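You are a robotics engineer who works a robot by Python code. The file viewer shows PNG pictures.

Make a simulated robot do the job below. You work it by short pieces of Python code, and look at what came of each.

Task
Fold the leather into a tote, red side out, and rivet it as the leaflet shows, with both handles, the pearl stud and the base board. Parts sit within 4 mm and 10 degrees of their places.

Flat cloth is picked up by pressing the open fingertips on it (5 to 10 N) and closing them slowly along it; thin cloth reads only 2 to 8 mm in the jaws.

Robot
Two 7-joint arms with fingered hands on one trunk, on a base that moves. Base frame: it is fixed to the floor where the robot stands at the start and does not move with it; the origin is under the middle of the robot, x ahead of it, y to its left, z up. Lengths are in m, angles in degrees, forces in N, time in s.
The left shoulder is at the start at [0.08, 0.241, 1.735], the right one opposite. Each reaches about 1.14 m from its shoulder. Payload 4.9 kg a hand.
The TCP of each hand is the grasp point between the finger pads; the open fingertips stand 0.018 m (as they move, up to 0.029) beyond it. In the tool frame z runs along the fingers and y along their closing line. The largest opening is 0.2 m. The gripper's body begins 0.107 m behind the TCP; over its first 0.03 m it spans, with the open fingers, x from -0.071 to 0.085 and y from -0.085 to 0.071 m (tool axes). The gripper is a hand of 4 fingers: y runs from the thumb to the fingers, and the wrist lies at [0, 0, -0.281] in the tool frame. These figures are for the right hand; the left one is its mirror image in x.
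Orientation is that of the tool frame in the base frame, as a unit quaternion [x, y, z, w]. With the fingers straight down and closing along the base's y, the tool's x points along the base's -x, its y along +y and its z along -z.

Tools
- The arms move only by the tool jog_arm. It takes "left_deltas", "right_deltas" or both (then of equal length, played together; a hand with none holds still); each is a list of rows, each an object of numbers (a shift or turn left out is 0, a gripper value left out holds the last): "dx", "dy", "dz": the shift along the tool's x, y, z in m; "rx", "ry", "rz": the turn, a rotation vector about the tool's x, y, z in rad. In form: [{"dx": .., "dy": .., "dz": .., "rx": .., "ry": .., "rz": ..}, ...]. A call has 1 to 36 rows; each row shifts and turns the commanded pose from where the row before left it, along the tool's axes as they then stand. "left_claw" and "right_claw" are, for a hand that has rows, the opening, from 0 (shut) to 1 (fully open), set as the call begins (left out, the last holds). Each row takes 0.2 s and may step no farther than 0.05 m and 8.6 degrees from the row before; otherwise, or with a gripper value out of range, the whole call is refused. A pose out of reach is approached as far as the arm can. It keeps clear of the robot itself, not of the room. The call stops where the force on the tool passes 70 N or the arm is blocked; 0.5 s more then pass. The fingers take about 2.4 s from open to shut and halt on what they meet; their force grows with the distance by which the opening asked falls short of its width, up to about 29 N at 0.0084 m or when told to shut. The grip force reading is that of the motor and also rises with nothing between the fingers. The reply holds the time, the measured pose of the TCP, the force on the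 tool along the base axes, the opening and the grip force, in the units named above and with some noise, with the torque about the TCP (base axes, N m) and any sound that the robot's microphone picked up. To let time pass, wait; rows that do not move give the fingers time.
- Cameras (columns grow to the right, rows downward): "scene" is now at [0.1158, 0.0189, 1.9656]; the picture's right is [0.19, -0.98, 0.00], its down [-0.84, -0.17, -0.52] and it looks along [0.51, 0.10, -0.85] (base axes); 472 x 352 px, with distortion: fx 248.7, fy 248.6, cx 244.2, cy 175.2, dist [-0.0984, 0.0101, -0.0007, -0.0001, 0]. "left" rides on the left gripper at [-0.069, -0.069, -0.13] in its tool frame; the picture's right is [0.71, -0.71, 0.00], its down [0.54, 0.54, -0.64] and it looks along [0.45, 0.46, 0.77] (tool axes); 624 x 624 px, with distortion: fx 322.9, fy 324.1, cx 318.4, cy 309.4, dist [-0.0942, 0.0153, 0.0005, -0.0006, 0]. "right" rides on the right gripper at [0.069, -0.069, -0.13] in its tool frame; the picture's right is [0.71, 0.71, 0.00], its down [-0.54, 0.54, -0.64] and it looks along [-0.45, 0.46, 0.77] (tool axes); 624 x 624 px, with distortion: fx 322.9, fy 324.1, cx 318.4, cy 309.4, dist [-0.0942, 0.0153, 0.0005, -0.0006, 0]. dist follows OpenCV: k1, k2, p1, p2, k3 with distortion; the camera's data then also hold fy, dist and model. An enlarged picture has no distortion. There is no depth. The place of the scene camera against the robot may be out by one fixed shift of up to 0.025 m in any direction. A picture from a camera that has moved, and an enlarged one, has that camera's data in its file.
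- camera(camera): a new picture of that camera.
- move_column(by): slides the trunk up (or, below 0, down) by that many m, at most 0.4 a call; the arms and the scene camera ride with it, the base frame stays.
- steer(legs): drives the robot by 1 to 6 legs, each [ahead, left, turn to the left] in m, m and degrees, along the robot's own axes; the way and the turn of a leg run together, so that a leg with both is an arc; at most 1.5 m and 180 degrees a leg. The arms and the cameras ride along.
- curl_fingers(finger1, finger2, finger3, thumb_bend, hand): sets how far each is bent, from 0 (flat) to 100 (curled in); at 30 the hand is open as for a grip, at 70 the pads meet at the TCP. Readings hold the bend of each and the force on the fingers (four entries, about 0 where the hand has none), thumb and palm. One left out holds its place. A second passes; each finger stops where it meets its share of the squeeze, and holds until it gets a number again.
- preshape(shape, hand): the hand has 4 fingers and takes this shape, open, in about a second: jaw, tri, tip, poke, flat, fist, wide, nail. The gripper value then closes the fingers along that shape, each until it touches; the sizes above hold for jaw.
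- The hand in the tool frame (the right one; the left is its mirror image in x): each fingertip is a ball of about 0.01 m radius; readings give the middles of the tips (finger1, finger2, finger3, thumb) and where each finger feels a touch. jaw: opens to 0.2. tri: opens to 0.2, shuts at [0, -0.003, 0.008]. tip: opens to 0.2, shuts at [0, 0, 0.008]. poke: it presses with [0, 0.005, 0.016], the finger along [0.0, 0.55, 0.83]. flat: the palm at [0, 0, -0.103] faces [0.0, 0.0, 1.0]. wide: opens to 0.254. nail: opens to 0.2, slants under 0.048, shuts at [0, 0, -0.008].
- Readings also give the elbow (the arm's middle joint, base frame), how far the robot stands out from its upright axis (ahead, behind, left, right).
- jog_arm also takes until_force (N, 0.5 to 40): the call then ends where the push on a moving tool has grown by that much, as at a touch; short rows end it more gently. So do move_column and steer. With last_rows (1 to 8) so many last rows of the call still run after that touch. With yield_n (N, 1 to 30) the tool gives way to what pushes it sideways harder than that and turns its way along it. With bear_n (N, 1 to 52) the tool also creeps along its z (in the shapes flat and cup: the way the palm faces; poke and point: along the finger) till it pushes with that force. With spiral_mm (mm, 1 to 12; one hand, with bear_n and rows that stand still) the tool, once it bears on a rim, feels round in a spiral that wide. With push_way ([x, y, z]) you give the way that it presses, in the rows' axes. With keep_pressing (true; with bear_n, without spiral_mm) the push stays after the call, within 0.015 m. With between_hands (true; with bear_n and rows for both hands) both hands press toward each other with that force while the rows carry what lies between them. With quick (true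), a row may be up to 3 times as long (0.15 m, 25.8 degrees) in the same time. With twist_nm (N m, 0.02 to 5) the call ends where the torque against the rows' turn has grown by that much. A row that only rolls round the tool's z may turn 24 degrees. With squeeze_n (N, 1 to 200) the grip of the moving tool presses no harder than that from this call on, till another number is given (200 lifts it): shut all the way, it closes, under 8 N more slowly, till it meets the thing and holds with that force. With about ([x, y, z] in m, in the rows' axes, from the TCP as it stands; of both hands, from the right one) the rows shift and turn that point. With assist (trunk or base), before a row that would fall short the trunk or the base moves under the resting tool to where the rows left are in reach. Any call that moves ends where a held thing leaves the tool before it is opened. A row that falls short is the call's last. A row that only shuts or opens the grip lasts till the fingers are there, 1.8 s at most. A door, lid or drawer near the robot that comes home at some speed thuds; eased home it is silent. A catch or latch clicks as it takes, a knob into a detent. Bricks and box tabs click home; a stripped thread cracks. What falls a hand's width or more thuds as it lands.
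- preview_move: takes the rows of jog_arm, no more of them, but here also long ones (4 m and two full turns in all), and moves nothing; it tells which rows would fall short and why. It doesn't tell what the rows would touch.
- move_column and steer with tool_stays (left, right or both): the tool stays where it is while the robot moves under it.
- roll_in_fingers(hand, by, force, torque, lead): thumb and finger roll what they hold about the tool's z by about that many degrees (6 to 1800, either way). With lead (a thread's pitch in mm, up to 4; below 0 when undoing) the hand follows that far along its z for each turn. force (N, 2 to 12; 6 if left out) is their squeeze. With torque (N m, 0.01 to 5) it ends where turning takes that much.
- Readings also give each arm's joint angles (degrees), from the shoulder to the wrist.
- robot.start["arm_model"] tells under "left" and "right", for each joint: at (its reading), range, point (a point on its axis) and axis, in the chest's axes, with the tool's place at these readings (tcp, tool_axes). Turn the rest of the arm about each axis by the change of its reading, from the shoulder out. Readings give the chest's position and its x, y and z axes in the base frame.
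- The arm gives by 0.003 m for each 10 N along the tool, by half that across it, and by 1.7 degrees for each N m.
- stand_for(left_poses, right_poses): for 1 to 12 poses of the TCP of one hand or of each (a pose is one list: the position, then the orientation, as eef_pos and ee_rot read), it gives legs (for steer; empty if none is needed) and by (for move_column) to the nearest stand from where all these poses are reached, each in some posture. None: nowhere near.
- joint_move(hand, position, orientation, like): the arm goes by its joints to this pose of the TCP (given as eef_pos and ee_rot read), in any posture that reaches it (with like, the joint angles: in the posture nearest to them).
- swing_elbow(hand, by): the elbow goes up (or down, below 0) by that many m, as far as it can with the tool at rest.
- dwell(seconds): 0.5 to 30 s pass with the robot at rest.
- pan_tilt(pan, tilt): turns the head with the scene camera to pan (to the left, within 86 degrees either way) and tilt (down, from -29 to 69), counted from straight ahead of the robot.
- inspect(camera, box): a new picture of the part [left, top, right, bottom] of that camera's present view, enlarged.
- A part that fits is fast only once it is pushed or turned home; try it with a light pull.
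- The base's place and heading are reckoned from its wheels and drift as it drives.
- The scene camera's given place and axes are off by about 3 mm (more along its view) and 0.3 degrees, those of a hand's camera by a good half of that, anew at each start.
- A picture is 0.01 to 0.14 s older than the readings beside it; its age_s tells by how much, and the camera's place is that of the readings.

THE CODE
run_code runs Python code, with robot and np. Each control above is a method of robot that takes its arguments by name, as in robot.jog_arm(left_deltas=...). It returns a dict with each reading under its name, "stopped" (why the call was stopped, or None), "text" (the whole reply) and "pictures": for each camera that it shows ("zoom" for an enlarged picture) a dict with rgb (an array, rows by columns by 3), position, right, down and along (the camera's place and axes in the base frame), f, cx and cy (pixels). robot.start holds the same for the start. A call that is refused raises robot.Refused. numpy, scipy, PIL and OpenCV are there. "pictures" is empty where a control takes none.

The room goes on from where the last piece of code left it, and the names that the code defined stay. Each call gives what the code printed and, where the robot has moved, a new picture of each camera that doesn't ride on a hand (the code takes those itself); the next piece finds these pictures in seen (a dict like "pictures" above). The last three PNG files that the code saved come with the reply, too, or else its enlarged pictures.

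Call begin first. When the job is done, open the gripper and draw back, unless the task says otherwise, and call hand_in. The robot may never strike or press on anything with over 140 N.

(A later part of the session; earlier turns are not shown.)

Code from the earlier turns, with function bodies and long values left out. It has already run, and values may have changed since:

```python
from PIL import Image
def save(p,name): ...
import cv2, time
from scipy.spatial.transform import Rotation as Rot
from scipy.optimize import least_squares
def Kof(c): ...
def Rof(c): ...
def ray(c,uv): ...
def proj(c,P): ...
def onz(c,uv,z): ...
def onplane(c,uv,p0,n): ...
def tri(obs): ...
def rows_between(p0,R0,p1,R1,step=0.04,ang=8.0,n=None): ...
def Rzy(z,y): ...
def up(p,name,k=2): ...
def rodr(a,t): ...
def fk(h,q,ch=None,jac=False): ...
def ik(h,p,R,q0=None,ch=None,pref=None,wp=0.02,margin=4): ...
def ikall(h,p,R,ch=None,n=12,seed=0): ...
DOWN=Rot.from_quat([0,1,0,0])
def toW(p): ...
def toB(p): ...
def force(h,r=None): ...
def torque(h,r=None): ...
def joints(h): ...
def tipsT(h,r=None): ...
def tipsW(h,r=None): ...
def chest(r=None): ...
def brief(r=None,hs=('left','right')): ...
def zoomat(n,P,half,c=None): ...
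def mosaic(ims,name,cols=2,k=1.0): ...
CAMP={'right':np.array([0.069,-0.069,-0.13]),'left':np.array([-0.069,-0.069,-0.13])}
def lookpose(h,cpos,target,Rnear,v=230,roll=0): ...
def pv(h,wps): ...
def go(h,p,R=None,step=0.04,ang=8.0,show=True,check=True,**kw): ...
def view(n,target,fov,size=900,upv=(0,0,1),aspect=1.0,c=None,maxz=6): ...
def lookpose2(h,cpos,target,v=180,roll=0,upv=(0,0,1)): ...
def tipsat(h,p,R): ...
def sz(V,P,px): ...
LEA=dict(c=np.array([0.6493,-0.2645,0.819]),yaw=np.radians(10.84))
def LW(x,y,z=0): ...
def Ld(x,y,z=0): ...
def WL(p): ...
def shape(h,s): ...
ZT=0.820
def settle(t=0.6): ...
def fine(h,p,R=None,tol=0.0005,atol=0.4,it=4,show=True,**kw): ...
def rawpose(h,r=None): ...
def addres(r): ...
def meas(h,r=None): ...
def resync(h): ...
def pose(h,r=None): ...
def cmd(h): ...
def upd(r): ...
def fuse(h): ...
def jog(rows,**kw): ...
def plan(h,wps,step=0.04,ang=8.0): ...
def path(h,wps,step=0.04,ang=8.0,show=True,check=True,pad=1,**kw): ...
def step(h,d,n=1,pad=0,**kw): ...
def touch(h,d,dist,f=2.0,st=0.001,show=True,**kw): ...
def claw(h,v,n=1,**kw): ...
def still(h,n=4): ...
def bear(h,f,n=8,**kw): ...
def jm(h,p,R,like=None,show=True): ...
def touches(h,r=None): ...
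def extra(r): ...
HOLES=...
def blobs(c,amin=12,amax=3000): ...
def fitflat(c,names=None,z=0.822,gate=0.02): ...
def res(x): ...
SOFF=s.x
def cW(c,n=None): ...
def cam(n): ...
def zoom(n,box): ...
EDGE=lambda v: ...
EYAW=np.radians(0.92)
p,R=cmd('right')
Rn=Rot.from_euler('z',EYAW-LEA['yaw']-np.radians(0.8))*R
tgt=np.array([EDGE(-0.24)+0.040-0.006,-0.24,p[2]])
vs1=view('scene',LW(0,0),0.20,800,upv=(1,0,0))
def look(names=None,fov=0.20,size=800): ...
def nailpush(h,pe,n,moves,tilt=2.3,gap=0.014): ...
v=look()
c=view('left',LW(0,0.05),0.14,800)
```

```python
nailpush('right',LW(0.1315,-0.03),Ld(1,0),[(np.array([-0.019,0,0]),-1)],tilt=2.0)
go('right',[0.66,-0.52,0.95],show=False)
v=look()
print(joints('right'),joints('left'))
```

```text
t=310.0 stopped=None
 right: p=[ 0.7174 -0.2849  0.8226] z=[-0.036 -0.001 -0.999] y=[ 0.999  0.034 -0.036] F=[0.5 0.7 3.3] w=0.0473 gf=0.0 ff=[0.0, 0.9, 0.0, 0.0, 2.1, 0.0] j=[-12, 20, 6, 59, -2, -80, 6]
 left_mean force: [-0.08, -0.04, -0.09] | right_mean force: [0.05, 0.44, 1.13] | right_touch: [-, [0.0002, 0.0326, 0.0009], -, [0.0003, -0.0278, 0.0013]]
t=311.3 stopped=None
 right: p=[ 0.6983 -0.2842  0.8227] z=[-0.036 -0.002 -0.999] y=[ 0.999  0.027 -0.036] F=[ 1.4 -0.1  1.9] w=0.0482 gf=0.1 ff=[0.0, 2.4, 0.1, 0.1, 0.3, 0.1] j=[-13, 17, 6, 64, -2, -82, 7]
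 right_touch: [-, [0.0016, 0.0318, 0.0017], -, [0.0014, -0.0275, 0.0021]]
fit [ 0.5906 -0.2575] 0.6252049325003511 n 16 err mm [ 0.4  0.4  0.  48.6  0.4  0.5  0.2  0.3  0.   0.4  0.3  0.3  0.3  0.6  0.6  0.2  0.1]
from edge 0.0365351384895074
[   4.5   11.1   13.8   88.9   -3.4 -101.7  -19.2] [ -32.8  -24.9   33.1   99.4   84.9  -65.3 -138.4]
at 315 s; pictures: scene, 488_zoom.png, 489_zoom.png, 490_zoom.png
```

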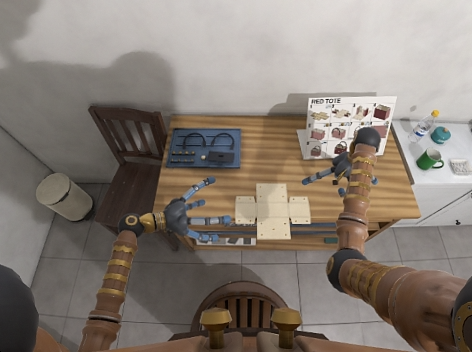

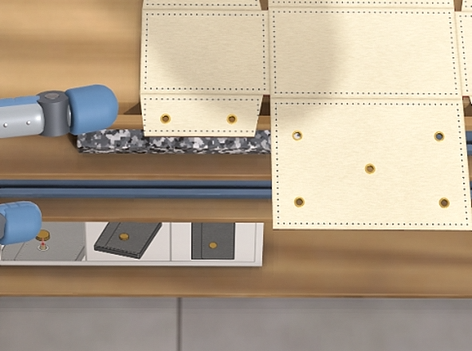

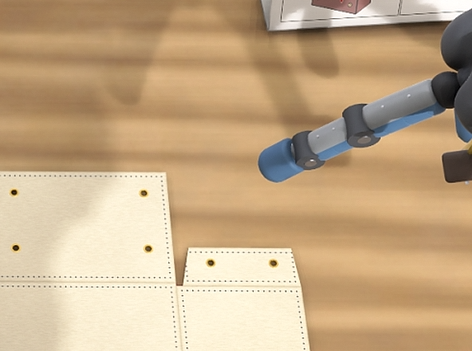

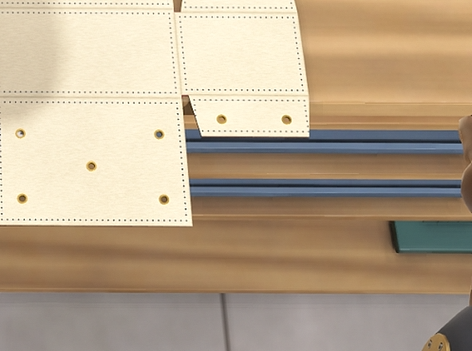

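```python
def tiny(): Image.new('RGB',(8,8)).save('tiny.png')
def twotip(A,B):
    """pose and opening for finger2 tip at A and thumb tip at B, hand in the vertical plane through them"""
    y=A-B; d=np.linalg.norm(y); y/=d; z=np.array([0,0,-1.]); z=z-y*(z@y); R=Rzy(z,y)
    return (A+B)/2-R.apply([0,0,0.008]),R,d-0.02
def flapB(phi,yc,s=-1,rho=0.020,off=0.012):
    f=np.radians(phi); x=0.034+rho*np.cos(f)+off*np.sin(f); z=0.001+rho*np.sin(f)-off*np.cos(f)
    return LW(s*x,yc,z)
yc=-0.122
A=LW(-0.012,yc,0.0135); B=LW(-0.053,yc,-0.022)
p,R,w=twotip(A,B); print(p,w)
shape('right','tip'); claw('right',w/0.2,3)
p1=p+Ld(-0.035,0,0.003)
print(pv('right',[(p1+[0,0,0.10],R),(p1,R),(p,R)]))
pl,Rl=lookpose2('left',LW(-0.10,0.36,0.10),LW(-0.04,-0.122,0.005),v=130); print(tipsat('left',pl,Rl)); print(pv('left',[(pl,Rl)]))
go('left',pl,Rl)
path('right',[(p1+[0,0,0.10],R),(p1,R)])
print([WL(t) for t in tipsW('right')])
save(view('left',LW(-0.05,-0.122,0.01),0.09,900,aspect=1.6),'a.png')
```

```text
[ 0.5542 -0.3799  0.8218] 0.03423329235810786
every row is in reach
right fingertips at the last pose, as now bent (base frame): [[0.593, -0.001, 0.831], [0.682, -0.122, 0.833], [0.71, -0.267, 0.829], [0.645, -0.138, 0.797]]
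[[ 0.4271 -0.0425  0.8862]
 [ 0.4359 -0.1023  1.0308]
 [ 0.59   -0.0805  1.0308]
 [ 0.5822 -0.022   0.8858]]
every row is in reach
left fingertips at the last pose, as now bent (base frame): [[0.411, 0.127, 0.886], [0.44, 0.076, 1.03], [0.574, 0.155, 1.03], [0.544, 0.206, 0.886]]
t=320.9 stopped=None
 left: p=[ 0.5066 -0.0553  0.9619] z=[ 0.124 -0.918 -0.376] y=[-0.665 -0.358  0.656] F=[ 0.3 -0.3 -0.3] w=0.1999 gf=0.0 ff=[0.1, 0.1, 0.0, 0.0, 0.1, 0.0] j=[-40, -17, 39, 91, 81, -79, -144]
t=323.3 stopped=None
 right: p=[ 0.5189 -0.377   0.8243] z=[ 0.657  0.004 -0.754] y=[0.754 0.006 0.657] F=[-0.5  0.6  0.6] w=0.0348 gf=0.0 ff=[0.1, 0.0, 0.0, 0.1, 0.0, 0.0] j=[1, -29, 0, 98, 0, -28, -1]
[array([-0.0811,  0.0277,  0.0135]), array([-0.047 , -0.1188,  0.0155]), array([-0.0808, -0.2623,  0.0122]), array([-0.0878, -0.1189, -0.0197])]
at 323 s; pictures: scene, a.png
```

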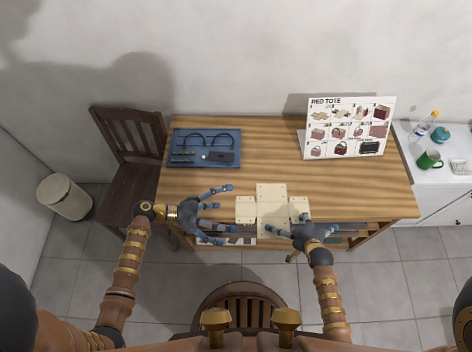

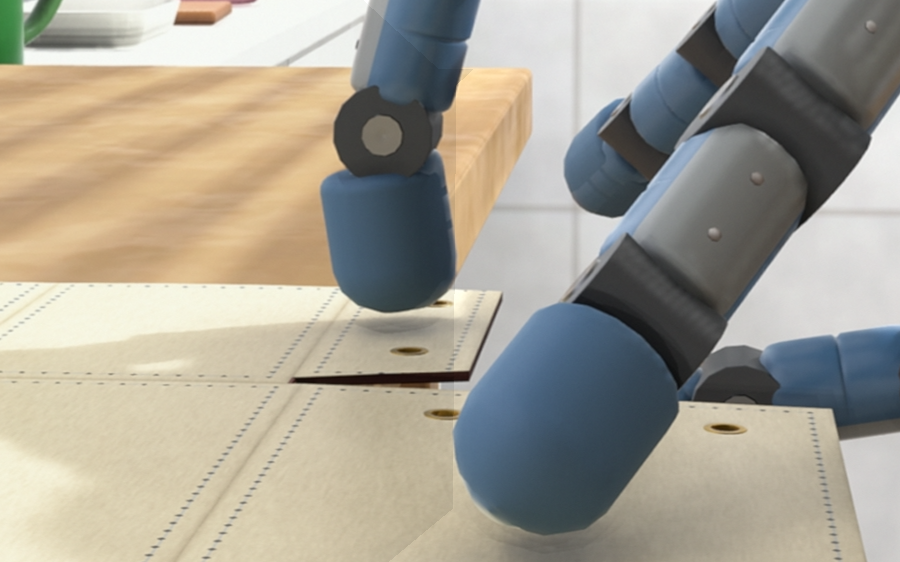

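```python
go('right',p+[0,0,0.002],R,step=0.01)
def foldto(h,A,Bs,show=True,**kw):
    wps=[twotip(A,B) for B in Bs]
    r=path(h,[(x[0],x[1]) for x in wps],step=0.005,ang=4,check=False,claw=max(wps[-1][2],0)/0.2,show=show,pad=2,**kw)
    if show: print('   tips',[WL(t) for t in tipsW(h)[[1,3]]])
    return r
A=LW(-0.012,yc,0.0115)
foldto('right',A,[flapB(-8,yc)])
foldto('right',A,[flapB(a,yc) for a in (5,15,25)])
ims=[view('left',LW(-0.04,-0.122,0.015),0.06,800,aspect=1.6)]
foldto('right',A,[flapB(a,yc) for a in (35,45,55)])
ims.append(view('left',LW(-0.04,-0.122,0.015),0.06,800,aspect=1.6)); mosaic(ims,'a.png')
```

```text
t=324.5 stopped=None
 right: p=[ 0.5551 -0.3805  0.8234] z=[ 0.655  0.006 -0.755] y=[0.755 0.007 0.655] F=[-0.5  0.2  0.2] w=0.0348 gf=0.1 ff=[0.0, 0.0, 0.0, 0.0, 0.1, 0.1] j=[0, -25, 1, 96, 1, -29, -1]
t=325.7 stopped=None
 right: p=[ 0.5567 -0.3815  0.8267] z=[ 0.534  0.008 -0.845] y=[0.845 0.013 0.534] F=[ 0.5 -0.1  3.2] w=0.0325 gf=5.0 ff=[0.2, 3.3, 0.0, 0.1, 0.4, 0.0] j=[0, -22, 1, 98, 1, -44, -1]
 left_mean force: [-0.16, -0.28, 0.27] | right_mean force: [0.07, 0.39, 1.9] | right_touch: [-, [0.0003, 0.0176, 0.0168], -, [-0.0004, -0.0236, -0.0123]]
   tips [array([-0.0146, -0.1236,  0.0136]), array([-0.0504, -0.1248, -0.0102])]
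t=327.8 stopped=None
 right: p=[ 0.555  -0.3805  0.8332] z=[ 0.276  0.004 -0.961] y=[0.961 0.013 0.276] F=[-1.  -0.   1.7] w=0.0241 gf=1.6 ff=[0.2, 2.0, 0.0, 0.0, 0.6, 0.0] j=[0, -15, 1, 99, 1, -67, -1]
 left_mean force: [-0.19, 0.15, -0.2] | right_mean force: [-0.53, 0.3, 0.95] | right_touch: [-, [0.0015, 0.0121, 0.0155], -, [-0.0001, -0.0189, -0.0078]]
   tips [array([-0.0215, -0.1227,  0.0141]), array([-0.0531, -0.1229,  0.0014])]
t=330.0 stopped=None
 right: p=[ 0.5588 -0.3797  0.8395] z=[ 0.027 -0.001 -1.   ] y=[1.    0.01  0.027] F=[-2.3 -0.4  4.6] w=0.0237 gf=0.0 ff=[0.0, 5.7, 0.0, 0.0, 0.8, 0.1] j=[0, -6, 1, 93, 0, -85, 0]
 left_mean force: [0.02, 0.09, -0.22] | right_mean force: [-2.28, -1.27, 4.79] | right_touch: [-, [0.0011, 0.0197, 0.0184], -, [-0.0003, -0.0183, -0.0029]]
   tips [array([-0.0117, -0.122 ,  0.0119]), array([-0.0538, -0.1224,  0.0108])]
at 330 s; pictures: scene, a.png
```

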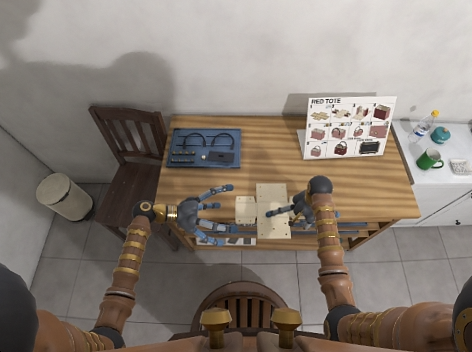

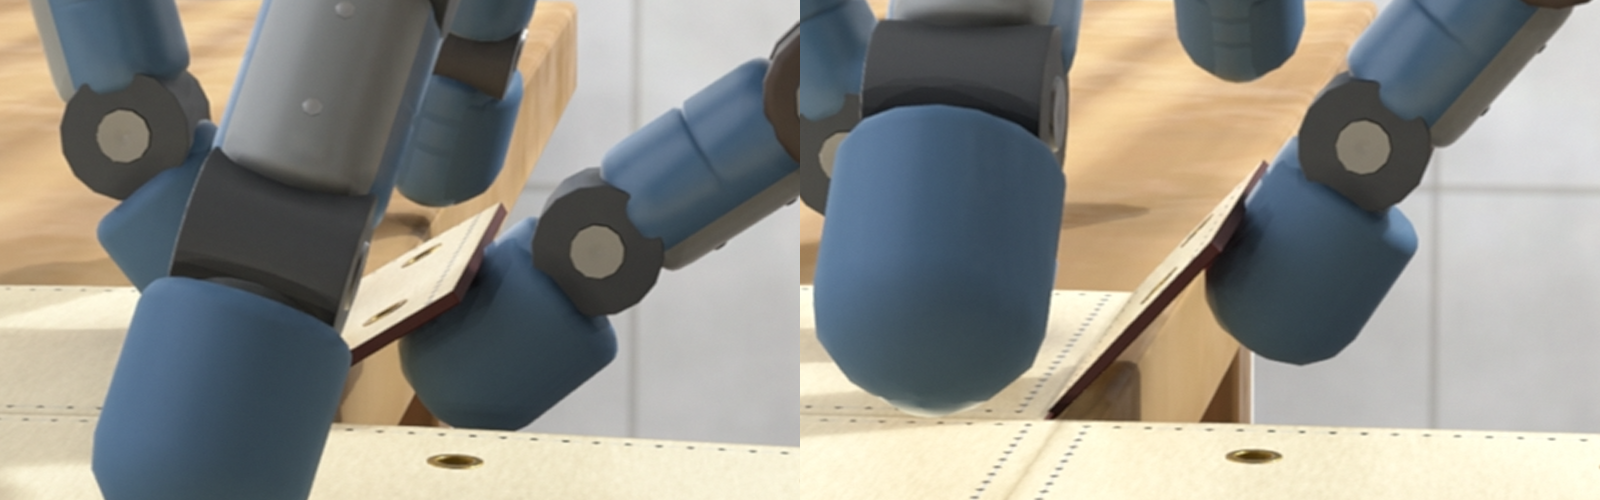

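```python
A=LW(-0.012,yc,0.012)
foldto('right',A,[flapB(a,yc) for a in (65,75)])
foldto('right',A,[flapB(a,yc) for a in (85,95)])
ims=[view('left',LW(-0.04,-0.122,0.015),0.06,800,aspect=1.6)]
foldto('right',A,[LW(-0.070,yc,0.022)])
ims.append(view('left',LW(-0.04,-0.122,0.015),0.06,800,aspect=1.6)); mosaic(ims,'a.png')
```

```text
t=331.7 stopped=None
 right: p=[ 0.5622 -0.3805  0.8424] z=[-0.133 -0.    -0.991] y=[ 0.991  0.01  -0.133] F=[-0.2 -0.6 -0.2] w=0.0167 gf=1.6 ff=[0.1, 0.2, 0.1, 0.0, 0.3, 0.1] j=[0, 0, 1, 87, 0, -94, -1]
 left_mean force: [0.03, 0.17, 0.16] | right_mean force: [-0.43, -0.07, 0.03] | right_touch: [-, -, -, [-0.0002, -0.0123, -0.0043]]
   tips [array([-0.0162, -0.1226,  0.0146]), array([-0.0467, -0.1227,  0.0174])]
t=333.4 stopped=None
 right: p=[ 0.5665 -0.3796  0.8446] z=[-0.296 -0.003 -0.955] y=[ 0.955  0.01  -0.296] F=[-0.9 -0.1 -0.5] w=0.0113 gf=0.9 ff=[0.0, 0.2, 0.1, 0.0, 0.5, 0.0] j=[0, 7, 1, 78, 0, -102, -1]
 left_mean force: [0.06, -0.08, 0.27] | right_mean force: [-0.08, -0.38, 0.21] | right_touch: [-, -, -, [0.0007, -0.0099, -0.0026]]
   tips [array([-0.014 , -0.1222,  0.0139]), array([-0.0403, -0.1215,  0.0213])]
t=335.0 stopped=None
 right: p=[ 0.5526 -0.3803  0.8451] z=[-0.171 -0.002 -0.985] y=[ 0.985  0.011 -0.171] F=[0.2 0.8 2. ] w=0.0388 gf=0.0 ff=[0.0, 3.3, 0.0, 0.0, 0.0, 0.0] j=[0, 0, 1, 87, 0, -97, -1]
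 left_mean force: [0.08, -0.3, 0.37] | right_mean force: [0.37, 0.17, 2.38] | right_touch: [-, [-0.0014, 0.0263, 0.019], -, -]
   tips [array([-0.0128, -0.1228,  0.0122]), array([-0.0698, -0.1218,  0.0223])]
at 335 s; pictures: scene, a.png
```

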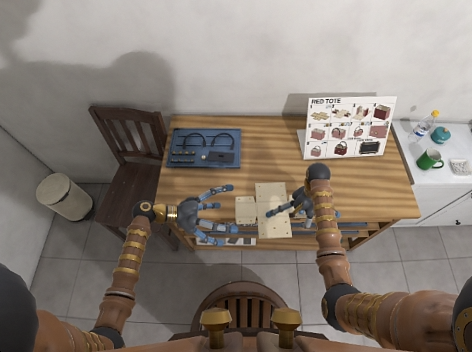

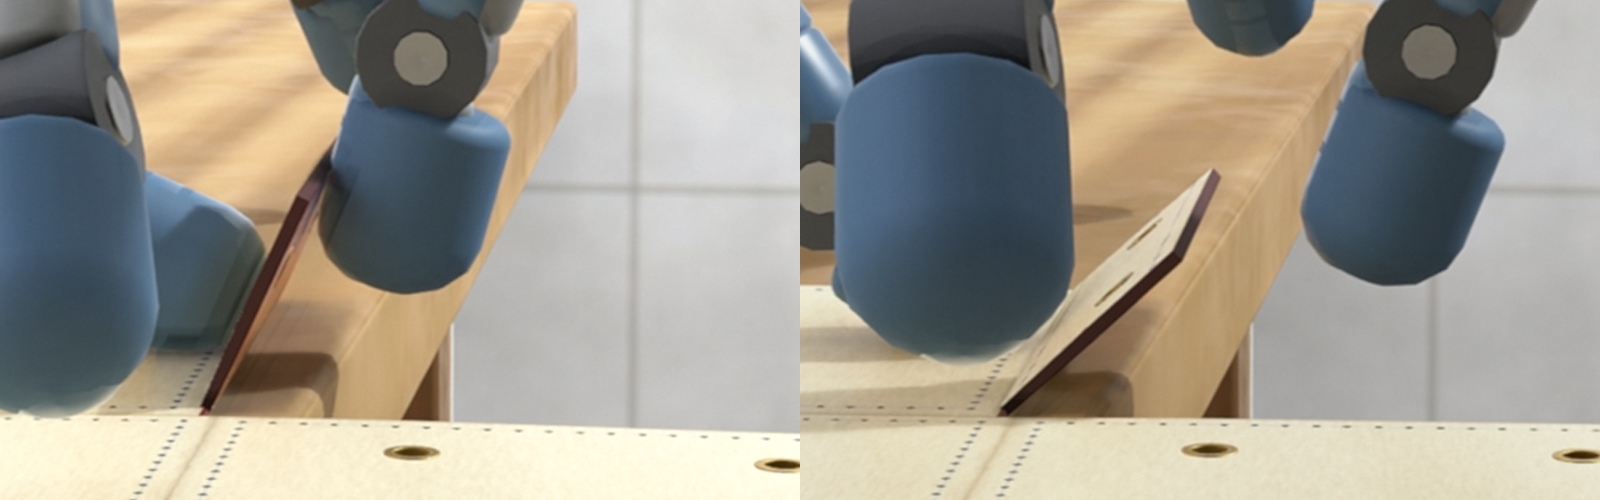

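```python
G=dict(xf=0.0360,ys=0.0705,xs=0.0340,t=0.002)
ANG=dict(F=0,B=0,L=0,R=0,LF=0,LB=0,RF=42,RB=0)
def frames(ang=None):
    a=ang or ANG; Tm={'base':np.eye(4)}
    def hinge(pt,ax,deg):
        M=np.eye(4); M[:3,:3]=rodr(np.array(ax,float),np.radians(deg)); M[:3,3]=np.array(pt)-M[:3,:3]@np.array(pt); return M
    h=G['t']/2
    Tm['F']=hinge([-G['xf'],0,h],[0,1,0],a['F']); Tm['B']=hinge([G['xf'],0,h],[0,-1,0],a['B'])
    Tm['L']=hinge([0,G['ys'],h],[1,0,0],a['L']); Tm['R']=hinge([0,-G['ys'],h],[-1,0,0],a['R'])
    for s in 'LR':
        Tm[s+'F']=Tm[s]@hinge([-G['xs'],0,h],[0,1,0],a[s+'F']); Tm[s+'B']=Tm[s]@hinge([G['xs'],0,h],[0,-1,0],a[s+'B'])
    return Tm
POLY={'base':[(-.036,-.0705),(.036,-.0705),(.036,.0705),(-.036,.0705)],
'F':[(-.036,-.0705),(-.1315,-.0705),(-.1315,.0705),(-.036,.0705)],'B':[(.036,-.0705),(.1315,-.0705),(.1315,.0705),(.036,.0705)]}
for s,sy in (('L',1),('R',-1)):
    POLY[s]=[(-.034,sy*.0705),(.034,sy*.0705),(.034,sy*.1657),(-.034,sy*.1657)]
    for f,sx in (('F',-1),('B',1)): POLY[s+f]=[(sx*.034,sy*.0754),(sx*.0657,sy*.0824),(sx*.0657,sy*.1623),(sx*.034,sy*.1657)]
def bagT():
    M=np.eye(4); M[:3,:3]=(LEA['R'] if LEA.get('R') is not None else Rot.from_euler('z',LEA['yaw'])).as_matrix(); M[:3,3]=LEA['c']; return M
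def PP(panel,x,y,z=0.002,Tm=None,B=None):
    Tm=Tm or frames(); B=bagT() if B is None else B
    return (B@Tm[panel]@np.array([x,y,z,1.]))[:3]
def HP(name,z=0.002,**k): return PP(name.split('_')[0],*HOLES[name],z,**k)
def overlay(c,z=0.002,panels=None):
    im=np.ascontiguousarray(c['rgb'].copy()); Tm=frames()
    for n,pl in POLY.items():
        if panels and n not in panels: continue
        uv=proj(c,np.array([PP(n,x,y,z,Tm) for x,y in pl])); cv2.polylines(im,[np.round(uv*16).astype(np.int32)],True,(0,255,0),1,cv2.LINE_AA,4)
    for k in HOLES:
        if panels and k.split('_')[0] not in panels: continue
        u=proj(c,HP(k,z,Tm=Tm)); cv2.drawMarker(im,(int(round(u[0])),int(round(u[1]))),(0,255,255),cv2.MARKER_CROSS,7,1)
    return im
def fitang(name,c,pt,uv):
    def res(x):
        a=dict(ANG); a[name]=x[0]; return proj(c,PP(*pt,Tm=frames(a)))-np.array(uv)
    s=least_squares(res,[ANG[name]]); ANG[name]=float(s.x[0]); print(name,round(ANG[name],1),np.round(s.fun,1))
step('right',[0,0,0.07],2); go('right',[0.62,-0.52,0.97],show=False)
FL=lambda ex: [k for k in HOLES if k.split('_')[0] not in ex]
v=look(FL(['RF']))
c=view('left',LW(-0.04,-0.122,0.015),0.06,800,aspect=1.6)
mosaic([overlay(v),overlay(c)],'a.png')
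```

```text
fit [ 0.5952 -0.2575] 3.1925729609181865 n 16 err mm [48.7  0.5  0.4  0.3  0.3  0.8  0.2  0.6  0.1  0.8  0.6  0.4  0.5  0.3  0.3]
from edge 0.04106666656237412
at 337 s; pictures: scene, a.png
```

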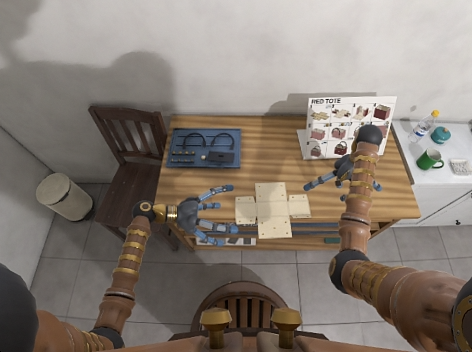

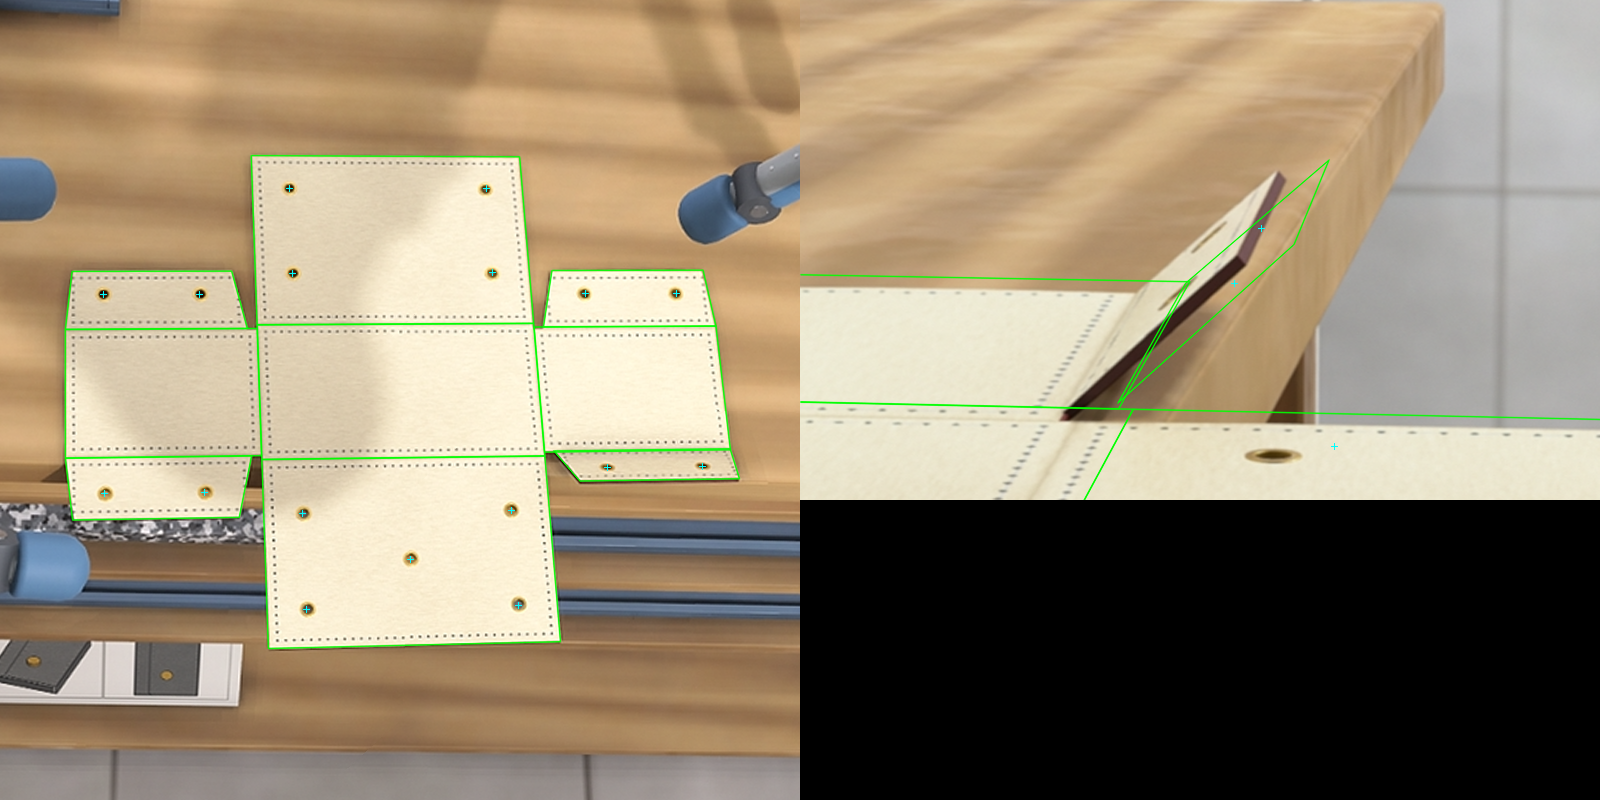

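```python
go('left',[0.60,0.22,1.05],Rzy([0,0,-1],[1,0,0]),show=False)
shape('right','jaw')
CAL=[]
names=FL(['RF'])
def calview(h):
    settle(); 
    for d in (0.001,-0.001,0.001,-0.001): step(h,[0,0,d],1,1)
    settle()
    c=cam(h); v=view(h,LW(0,0),0.19,900,upv=Ld(1,0),c=c)
    B=blobs(v,amin=30); uv=proj(v,np.array([HP(k) for k in names]))
    d=uv[:,None]-B[None]; j=np.linalg.norm(d,axis=2).argmin(1); e=d[np.arange(len(uv)),j]; m=np.median(e,0)
    d=(uv-m)[:,None]-B[None]; j=np.linalg.norm(d,axis=2).argmin(1); ok=np.linalg.norm(d[np.arange(len(uv)),j],axis=1)<9
    rays=ray(v,B[j[ok]])@Rof(c)
    CAL.append(dict(h=h,pose=pose(h),names=[n for n,o in zip(names,ok) if o],rays=rays,c={k:x for k,x in c.items() if k!='rgb'},q=joints(h)))
    print(h,ok.sum(),np.round(m,1),np.round(joints(h)))
    return v
def calrun(h,specs):
    ims=[]
    for (cx,cy,cz,yaw,vv) in specs:
        Rn=Rot.from_euler('z',yaw,degrees=True)*DOWN
        p,R=lookpose(h,LW(cx,cy,cz),LW(0,0),Rn,v=vv)
        if tipsat(h,p,R)[:,2].min()<0.89: print('low');continue
        try: go(h,p,R,show=False)
        except RuntimeError as e: print(str(e)[:150]); continue
        ims.append(calview(h))
    return ims
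ims=calrun('right',[(-0.10,0.08,0.30,-90,220),(0.0,0.0,0.33,-90,200),(-0.15,-0.05,0.28,-45,250),(-0.10,-0.14,0.28,0,250),(0.0,-0.18,0.26,45,220),(0.10,-0.12,0.30,80,250),(-0.05,-0.26,0.20,30,200)])
mosaic(ims,'a.png',cols=4,k=0.35)
```

```text
right 14 [6.7 7. ] [  -8.   -3.   -6.  110.    3. -105.   15.]
right 13 [5.2 6.3] [  13.   13.  -17.   91.   22. -115.   11.]
right 15 [3.1 1.7] [  16.   -6.  -20.  110.    7. -106.  -44.]
right 15 [ 0.5 -0.2] [  14.   -3.  -16.  108.    5. -108.  -88.]
right 15 [-2.7  5.7] [  14.    1.  -14.  103.   11. -105. -131.]
right 15 [-3.3  6.3] [   9.    8.  -21.   99.   -1. -108. -159.]
right 15 [-0.5  4. ] [  23.   -1.   -3.   99.   32. -104. -135.]
at 381 s; pictures: scene, a.png
```

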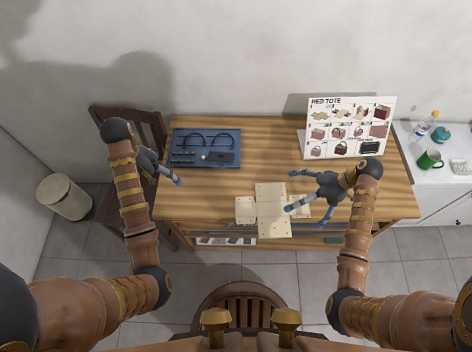

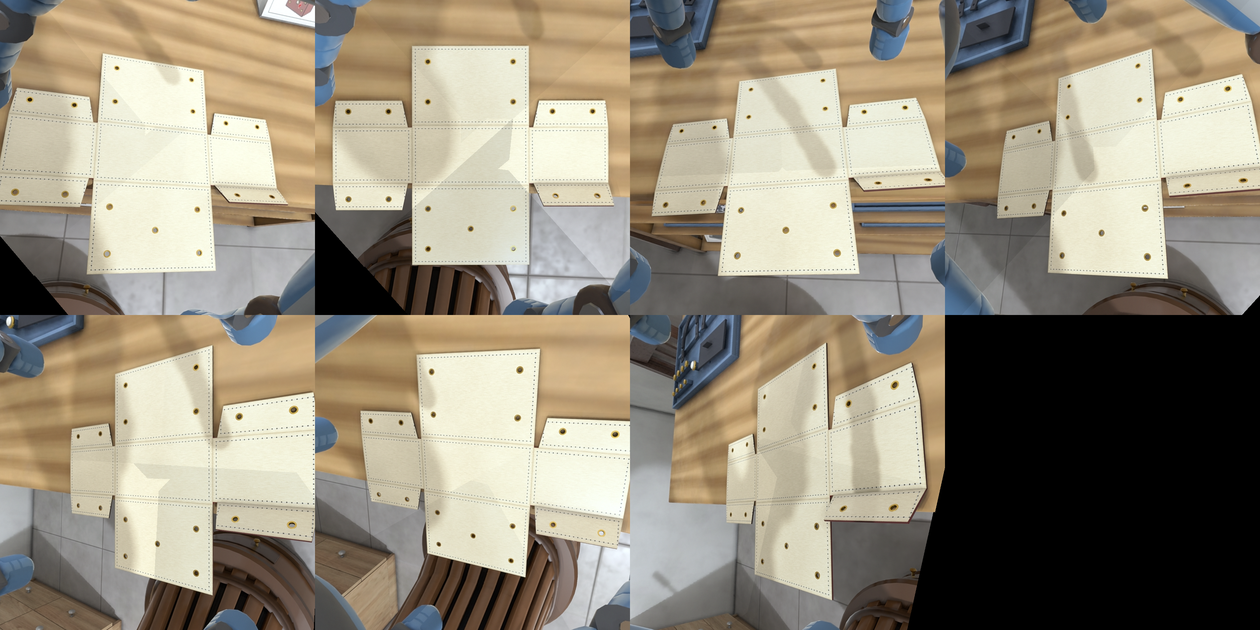

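```python
go('right',[0.60,-0.66,1.08],Rzy([0,0,-1],[1,0,0]),show=False)
ims=calrun('left',[(-0.05,0.26,0.22,-150,200),(0.0,0.18,0.28,-135,220),(-0.10,0.14,0.29,-90,250),(-0.15,0.05,0.30,-45,250),(-0.05,0.05,0.33,-30,200),(-0.10,-0.06,0.32,0,230),(0.06,0.14,0.31,-160,250)])
mosaic(ims,'a.png',cols=4,k=0.35)
```

```text
left 14 [5.8 8.1] [-30.   6.  26.  88.  37. -99. -69.]
left 13 [3.1 6.7] [ -34.   22.   28.   71.   21. -110.  -48.]
left 15 [1.3 2.1] [-47.  -0.  34.  95.  41. -93.  -2.]
left 15 [-2.2  1.9] [-49. -18.  15. 111.  26. -57.  59.]
left 15 [-2.8  0. ] [-43.  -9.  16. 110.  23. -76.  84.]
left 14 [-4.5  6.1] [-50.  -7.  -4. 108. -21. -73. 135.]
left 11 [ 4.8 11.9] [ -26.   36.    6.   49.   15. -114.  -60.]
at 426 s; pictures: scene, a.png
```

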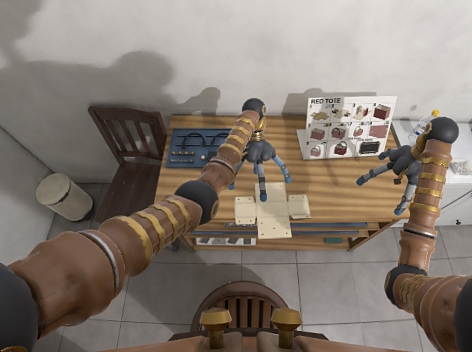

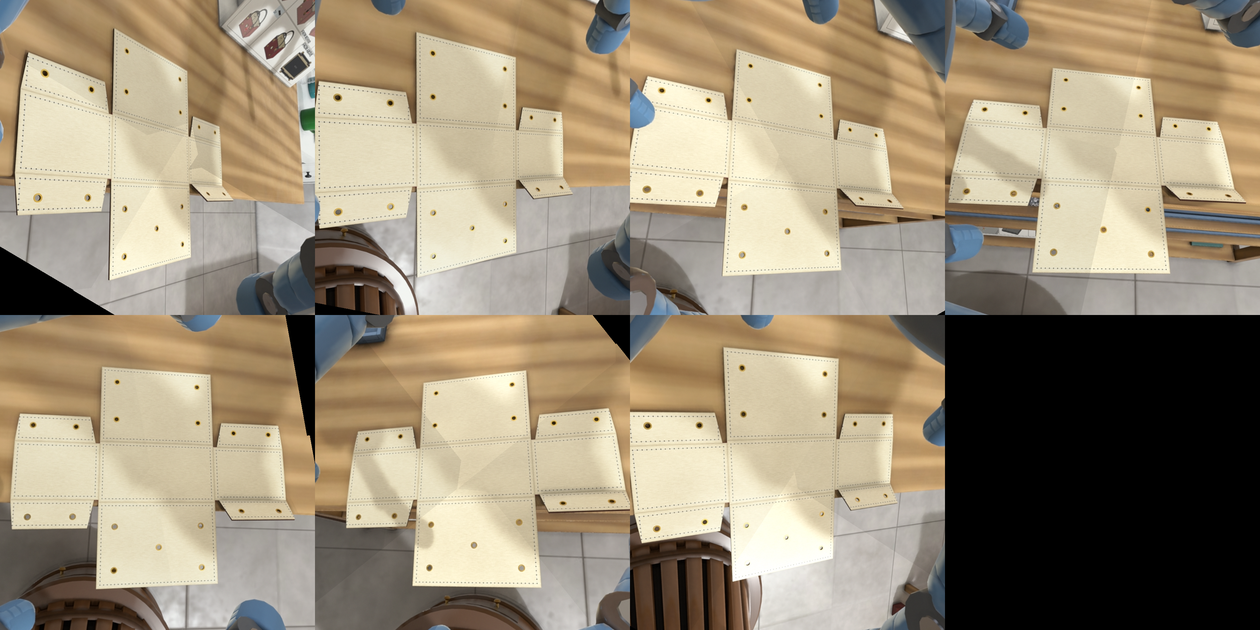

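```python
def orth(M): u,s,vt=np.linalg.svd(M); return u@vt
NOM={h:(CAMP[h].copy(),orth(np.mean([c['pose'][1].inv().as_matrix()@Rof(c['c']) for c in CAL if c['h']==h],0))) for h in ('left','right')}
for h in NOM: print(h,np.mean([c['pose'][1].inv().apply(c['c']['position']-c['pose'][0]) for c in CAL if c['h']==h],0),NOM[h][1].T)
def calres(x,full=True):
    out=[]; B=np.eye(4); B[:3,:3]=Rot.from_euler('z',LEA['yaw']+x[15]).as_matrix(); B[:3,3]=LEA['c']+x[12:15]
    a=dict(ANG);a['F']=x[17]; Tm=frames(a)
    for i,c in enumerate(CAL):
        o=0 if c['h']=='left' else 6; p,R=c['pose']; n=x[18+6*i:24+6*i]
        p=p+n[:3]; R=Rot.from_rotvec(n[3:])*R
        C=p+R.apply(NOM[c['h']][0]+x[o:o+3]); Rc=R.as_matrix()@NOM[c['h']][1]@Rot.from_rotvec(x[o+3:o+6]).as_matrix()
        P=np.array([PP(k.split('_')[0],*(np.array(HOLES[k])*(1+x[16])),0.002,Tm,B) for k in c['names']])
        Q=(P-C)@Rc; D=np.linalg.norm(Q,axis=1)[:,None]
        out.append(((Q/D-c['rays'])*D).ravel()/0.0004)
    if not full: return out
    pr=[x[0:3]/0.002,x[3:6]/0.004,x[6:9]/0.002,x[9:12]/0.004,[x[14]/0.001]]
    N=x[18:].reshape(-1,6); pr+= [(N[:,:3]/0.0005).ravel(),(N[:,3:]/0.0015).ravel()]
    return np.concatenate(out+pr)
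s=least_squares(calres,np.zeros(18+6*len(CAL)),x_scale=0.001,loss='soft_l1'); x=s.x
print('left',x[:3]*1000,np.degrees(x[3:6]));print('right',x[6:9]*1000,np.degrees(x[9:12])); print('leather',x[12:15]*1000,np.degrees(x[15]),x[16],x[17])
N=x[18:].reshape(-1,6); print(np.c_[np.round(N[:,:3]*1000,1),np.round(np.degrees(N[:,3:]),2),[round(np.sqrt((o**2).mean()*3)*0.4,2) for o in calres(x,False)]])
cov=np.linalg.inv(s.jac.T@s.jac); print(np.sqrt(np.diag(cov))[:18]*1000)
```

```text
left [-0.0683 -0.0688 -0.1294] [[ 0.7075 -0.7067 -0.0002]
 [ 0.5416  0.5424 -0.6423]
 [ 0.454   0.4543  0.7665]]
right [ 0.0689 -0.069  -0.1294] [[ 0.7068  0.7074  0.0002]
 [-0.5419  0.5416 -0.6427]
 [-0.4548  0.4541  0.7662]]
left [-0.9727  1.1174 -0.2206] [-0.1052 -0.0312  0.0814]
right [-1.8877  0.9356  0.8601] [ 0.0497 -0.0648 -0.0908]
leather [2.5123 0.5058 0.0065] 0.12627855140520675 -0.008038813917508443 -0.011243162905375165
[[ 0.2  -0.5  -0.2  -0.03 -0.01  0.02  0.12]
 [-0.1  -0.1   0.5   0.01  0.02  0.02  0.1 ]
 [-0.3   0.1   0.2   0.01  0.    0.03  0.14]
 [-0.3   0.2  -0.3   0.02  0.04 -0.02  0.14]
 [ 0.2   0.4  -0.2   0.   -0.03 -0.05  0.12]
 [ 0.2  -0.1  -0.1  -0.02 -0.04  0.02  0.11]
 [-0.2  -0.1   0.3   0.04  0.01 -0.    0.15]
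 [ 0.    0.1  -0.    0.01 -0.04 -0.07  0.14]
 [-0.2  -0.2  -0.2  -0.01 -0.01  0.02  0.13]
 [-0.1  -0.1  -0.3   0.01  0.02  0.09  0.14]
 [ 0.    0.2  -0.3   0.03  0.03  0.02  0.15]
 [ 0.4   0.1   0.4  -0.02 -0.05  0.01  0.13]
 [-0.   -0.1   0.4  -0.    0.   -0.05  0.16]
 [ 0.1  -0.    0.1   0.   -0.02  0.    0.08]]
[  0.6808   0.6629   1.2687   1.5504   1.4289   1.9862   0.6653   0.6492   1.2151   1.26     1.8376   1.7517   0.193    0.2006   0.529    2.1717   4.2667
 176.3267]
at 426 s; pictures: none, as the robot has not moved
```

```python
MOUNT={h:(NOM[h][0]+x[o:o+3],NOM[h][1]@Rot.from_rotvec(x[o+3:o+6]).as_matrix()) for h,o in (('left',0),('right',6))}
LEA['c'][:2]+=x[12:14]; LEA['yaw']+=x[15]
sc_=0.9925
HOLES={k:(a*sc_,b*sc_) for k,(a,b) in HOLES.items()}; POLY={k:[(a*sc_,b*sc_) for a,b in v] for k,v in POLY.items()}
G=dict(xf=0.0357,ys=0.0700,xs=0.0337,t=0.002)
def cW(c,n=None):
    c=dict(c)
    for k in ('position','right','down','along'): c[k]=toW(c[k])
    if n=='scene': c['position']=c['position']+SOFF
    elif n in MOUNT:
        p,R=pose(n); c['position']=p+R.apply(MOUNT[n][0]); M=R.as_matrix()@MOUNT[n][1]; c['right'],c['down'],c['along']=M.T
    return c
go('left',[0.55,0.05,1.05],None,show=False)
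v=view('scene',LW(0,0),0.2,800,upv=(1,0,0)); keep=(LEA['c'].copy(),LEA['yaw']); fitflat(v,names); d=keep[0]-LEA['c']; print(d,np.degrees(keep[1]-LEA['yaw'])); LEA['c'],LEA['yaw']=keep
SOFF=SOFF+d
pl,Rl=lookpose2('left',LW(-0.13,0.34,0.10),LW(-0.04,-0.122,0.005),v=130); go('left',pl,Rl,show=False)
shape('right','tip')
yc=-0.121
A=LW(-0.010,yc,0.0115); B=LW(-0.072,yc,0.0125); p,R,w=twotip(A,B); claw('right',w/0.2,3)
path('right',[(p+[0,0,0.08],R),(p+[0,0,0.004],R)],show=False)
go('right',p,R,step=0.002)
c=view('left',LW(-0.04,-0.122,0.015),0.06,800,aspect=1.6); save({'rgb':overlay(c)},'a.png')
```

```text
fit [ 0.5954 -0.2576] 3.1796014035100493 n 16 err mm [47.6  0.6  0.5  0.6  0.4  0.5  0.5  0.4  0.3  0.9  0.8  0.8  0.5  0.9  0.6]
[0.0023 0.0006 0.    ] 0.1392501088133439
t=441.1 stopped=None
 right: p=[ 0.5639 -0.3808  0.8414] z=[-0.014 -0.    -1.   ] y=[ 0.998  0.055 -0.014] F=[ 0.1 -0.6  2.7] w=0.0438 gf=0.0 ff=[0.1, 2.6, 0.0, 0.0, 0.0, 0.0] j=[72, -10, -61, 91, -9, -87, -14]
 right_touch: [-, [0.0012, 0.0271, 0.0194], -, -]
at 441 s; pictures: scene, a.png
```

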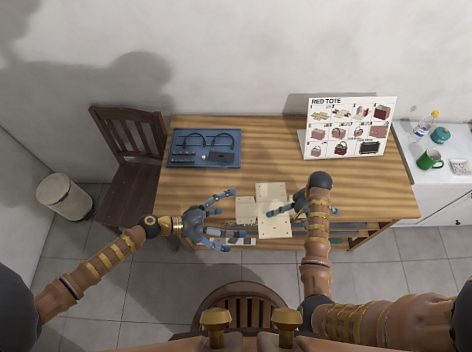

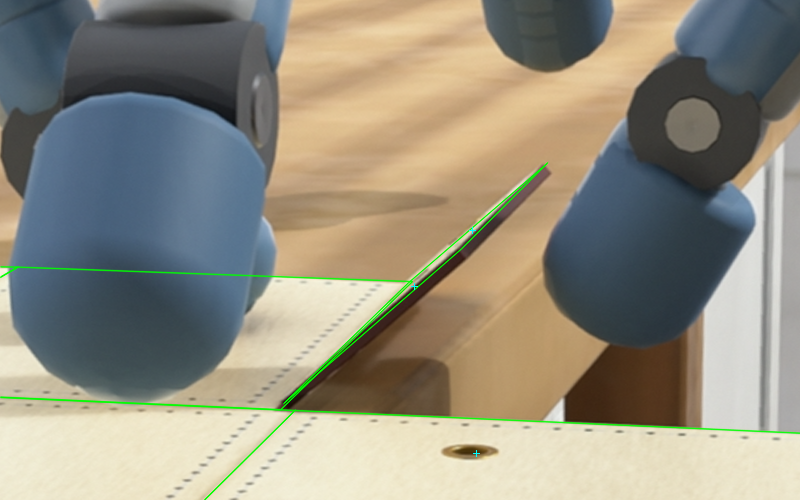

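```python
step('right',[0,0,0.003])
def holdpose(h,tip,target,az,roll,el=14,v=150):
    """watching pose whose lowest fingertip lands on 'tip'"""
    d=np.array([np.cos(np.radians(az))*np.cos(np.radians(el)),np.sin(np.radians(az))*np.cos(np.radians(el)),-np.sin(np.radians(el))])
    p,R=lookpose2(h,np.zeros(3),d,v=v,roll=roll); tp=tipsat(h,p,R); i=tp[:,2].argmin()
    return p+np.array(tip)-tp[i],R,i
pl,Rl,i=holdpose('left',LW(0.008,0.135,0.012),None,-75,-18); print(i,[WL(t) for t in tipsat('left',pl,Rl)],WL(pl+Rl.apply(CAMP['left'])))
pl,Rl,i=holdpose('left',LW(0.008,0.135,0.012),None,-75,18); print(i,[WL(t) for t in tipsat('left',pl,Rl)],WL(pl+Rl.apply(CAMP['left'])))
```

```text
3 [array([-0.1353,  0.0938,  0.0594]), array([-0.0741,  0.0323,  0.1898]), array([0.0683, 0.0746, 0.1433]), array([0.008, 0.135, 0.012])] [-0.0857  0.2436  0.0822]
0 [array([0.008, 0.135, 0.012]), array([-0.0225,  0.0544,  0.1428]), array([0.1246, 0.0739, 0.1896]), array([0.1563, 0.1533, 0.0584])] [0.0515 0.2715 0.0818]
at 442 s; pictures: scene
```

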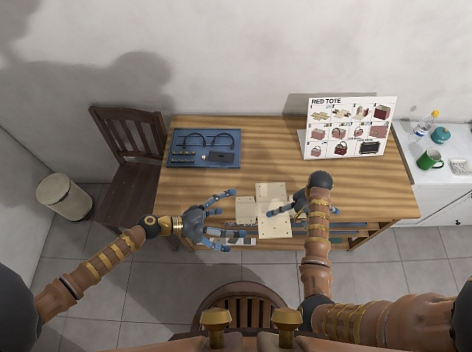

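```python
pl,Rl,i=holdpose('left',LW(0.008,0.135,0.012),None,-75,-18)
path('left',[(pl+[0,0,0.04],Rl),(pl+[0,0,0.006],Rl)],show=False)
touch('left',[0,0,-1],0.015,3.0); step('left',[0,0,-0.0015],1,3); brief(hs=('left',))
def flapposes(yc,phis,s=-1,d=0.05,hz=0.0138):
    out=[]
    for f in phis:
        B=flapB(f,yc,s); dz=ZT+hz-B[2]; A=B+Ld(-s*np.sqrt(d*d-dz*dz),0,dz); out.append(twotip(A,B)[:2])
    return out
claw('right',0.03/0.2,3)
wp=flapposes(yc,[35,45,60,75,90,100,110,116])
path('right',wp,step=0.004,ang=3,pad=2); print([WL(t) for t in tipsW('right')[[1,3]]])
ANG['RF']=115
c=view('left',LW(-0.035,-0.122,0.015),0.05,800,aspect=1.6); ims=[overlay(c)]
path('right',flapposes(yc,[100,85,70,55]),step=0.004,ang=3,pad=2)
ANG['RF']=90
c=view('left',LW(-0.035,-0.122,0.015),0.05,800,aspect=1.6); ims.append(overlay(c)); mosaic(ims,'a.png')
```

```text
t=445.5 stopped=stopped in row 7 (left hand): the force on the tool changed by as much as was asked; the commanded pose now lies on the row's line, as far along as the tool got
 left: p=[ 0.5572 -0.1696  0.926 ] z=[ 0.158 -0.876 -0.455] y=[-0.352 -0.481  0.803] F=[0.4 0.4 0.6] w=0.1999 gf=0.1 ff=[0.0, 0.1, 0.1, 0.0, 0.3, 0.0] j=[76, 32, -125, 86, 101, -35, -116]
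 stopped in row 7 (left hand): the force on the tool changed by as much as was asked; the commanded pose now lies on the row's line, as far along as the tool got
t=446.3 stopped=None
 left: p=[ 0.557 -0.169  0.925] z=[ 0.158 -0.875 -0.458] y=[-0.353 -0.483  0.801] F=[-0.8  0.2  2.8] w=0.1994 gf=0.1 ff=[0.1, 0.0, 0.1, 0.0, 3.2, 0.0] j=[76, 32, -125, 85, 101, -35, -116]
 left_mean force: [-0.01, 0.46, 2.4] | left_touch: [-, -, -, [-0.0066, -0.1165, 0.0167]] | right_mean force: [0.23, 0.0, -0.37]
t=453.2 stopped=None
 right: p=[ 0.5948 -0.3785  0.8476] z=[-0.211 -0.013 -0.978] y=[ 0.976  0.055 -0.211] F=[-0.4  0.5  0. ] w=0.0299 gf=0.0 ff=[0.0, 0.5, 0.0, 0.0, 0.8, 0.0] j=[56, 16, -72, 79, 18, -96, 11]
 left_mean force: [0.1, -0.54, 5.83] | left_touch: [-, -, -, [-0.0066, -0.1181, 0.0161]] | right_mean force: [-0.72, -0.66, -0.19] | right_touch: [-, [-0.0063, 0.0236, 0.0193], -, [0.0, -0.016, 0.0046]]
[array([ 0.013 , -0.1208,  0.0137]), array([-0.0342, -0.1211,  0.0248])]
t=455.3 stopped=None
 right: p=[ 0.5738 -0.3795  0.84  ] z=[ 0.068  0.007 -0.998] y=[0.996 0.059 0.068] F=[ 0.9 -0.3 -0.1] w=0.0308 gf=0.0 ff=[0.1, 0.0, 0.0, 0.0, 0.0, 0.0] j=[77, -15, -60, 93, -11, -81, -20]
 left_mean force: [1.3, -0.38, 4.36] | left_touch: [-, -, -, [-0.0056, -0.119, 0.0155]] | right_mean force: [0.46, -0.64, -0.1]
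at 455 s; pictures: scene, a.png
```

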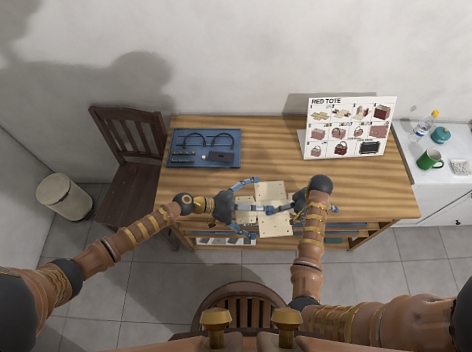

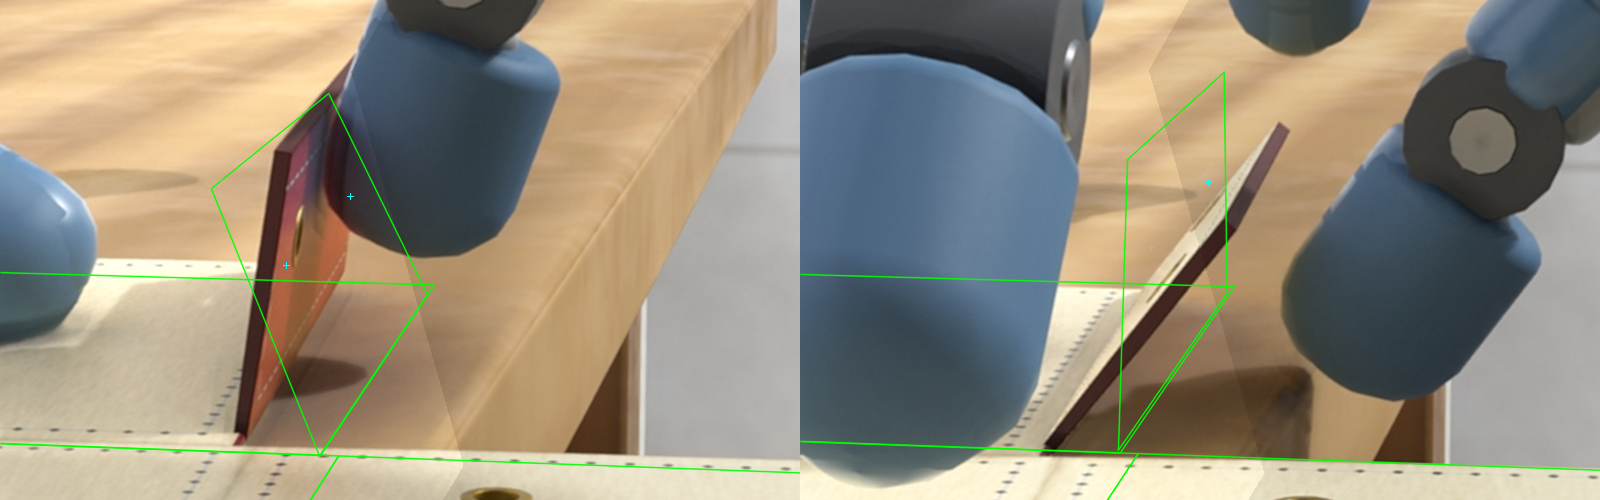

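```python
step('left',[0,0,-0.005],3,3); brief(hs=('left',))
def fit2(obs,free=('x','y','yaw')):
    """obs: list of (cam,(panel,x,y,z),uv); free: pose items and hinge names"""
    def unpack(x):
        a=dict(ANG); c=LEA['c'].copy(); R0=LEA['R'] if LEA.get('R') is not None else Rot.from_euler('z',LEA['yaw']); w=np.zeros(3)
        for n,v in zip(free,x):
            if n in 'xyz': c['xyz'.index(n)]+=v
            elif n in ('roll','pitch','yaw'): w[('roll','pitch','yaw').index(n)]=v*10
            else: a[n]+=v*1000
        return a,c,Rot.from_rotvec(w)*R0,w
    def res(x):
        a,c,R,w=unpack(x); B=np.eye(4); B[:3,:3]=R.as_matrix(); B[:3,3]=c; Tm=frames(a); out=[]
        for cm,pt,uv in obs:
            P=PP(*pt,Tm=Tm,B=B); out.append((proj(cm,P)-np.array(uv))/cm['f']*np.linalg.norm(P-cm['position'])*1000)
        return np.r_[np.concatenate(out),x*5]
    s=least_squares(res,np.zeros(len(free)),x_scale=0.001,loss='soft_l1',f_scale=0.7); a,c,R,w=unpack(s.x); ANG.update(a); LEA['c']=c
    if LEA.get('R') is not None: LEA['R']=R
    else: LEA['yaw']+=w[2]
    print('c',c,'yaw',round(np.degrees(LEA['yaw']),2),{k:round(v,1) for k,v in ANG.items()},'res mm',np.round(np.linalg.norm(s.fun[:2*len(obs)].reshape(-1,2),axis=1),1))
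def autoholes(c,names,gate=0.012,z=0.002):
    B=blobs(c,amin=15,amax=6000); obs=[]
    if not len(B): return obs
    for k in names:
        P=HP(k,z); uv=proj(c,P); d=np.linalg.norm(B-uv,axis=1); j=d.argmin()
        if d[j]/c['f']*np.linalg.norm(P-c['position'])<gate: obs.append((c,(k.split('_')[0],*HOLES[k],z),B[j]))
    return obs
v=view('scene',LW(0,0),0.2,800,upv=(1,0,0)); c=view('right',LW(0.02,-0.08),0.13,800,upv=(1,0,0))
ob=autoholes(v,FL(['RF']),0.016)+autoholes(c,FL(['RF']),0.016); print(len(ob)); fit2(ob); ANG['RF']=50
mosaic([overlay(v),overlay(c)],'a.png')
```

```text
t=457.0 stopped=None
 left: p=[ 0.5581 -0.1684  0.9233] z=[ 0.165 -0.87  -0.465] y=[-0.362 -0.492  0.792] F=[-2.4  1.  14.4] w=0.1993 gf=0.0 ff=[0.0, 0.0, 0.0, 0.0, 14.1, 0.1] j=[76, 32, -125, 85, 100, -35, -115]
 left_mean force: [-1.47, 0.98, 12.97] | left_touch: [-, -, -, [-0.0057, -0.1143, 0.0171]] | right_mean force: [-0.13, -0.05, -0.08]
15
c [ 0.6037 -0.2562  0.82  ] yaw 5.44 {'F': 0, 'B': 0, 'L': 0, 'R': 0, 'LF': 0, 'LB': 0, 'RF': 90, 'RB': 0} res mm [0.7 0.4 0.5 0.4 0.5 0.7 0.4 0.6 0.6 0.4 1.  0.7 0.5 0.4 0.3]
at 457 s; pictures: scene, a.png
```

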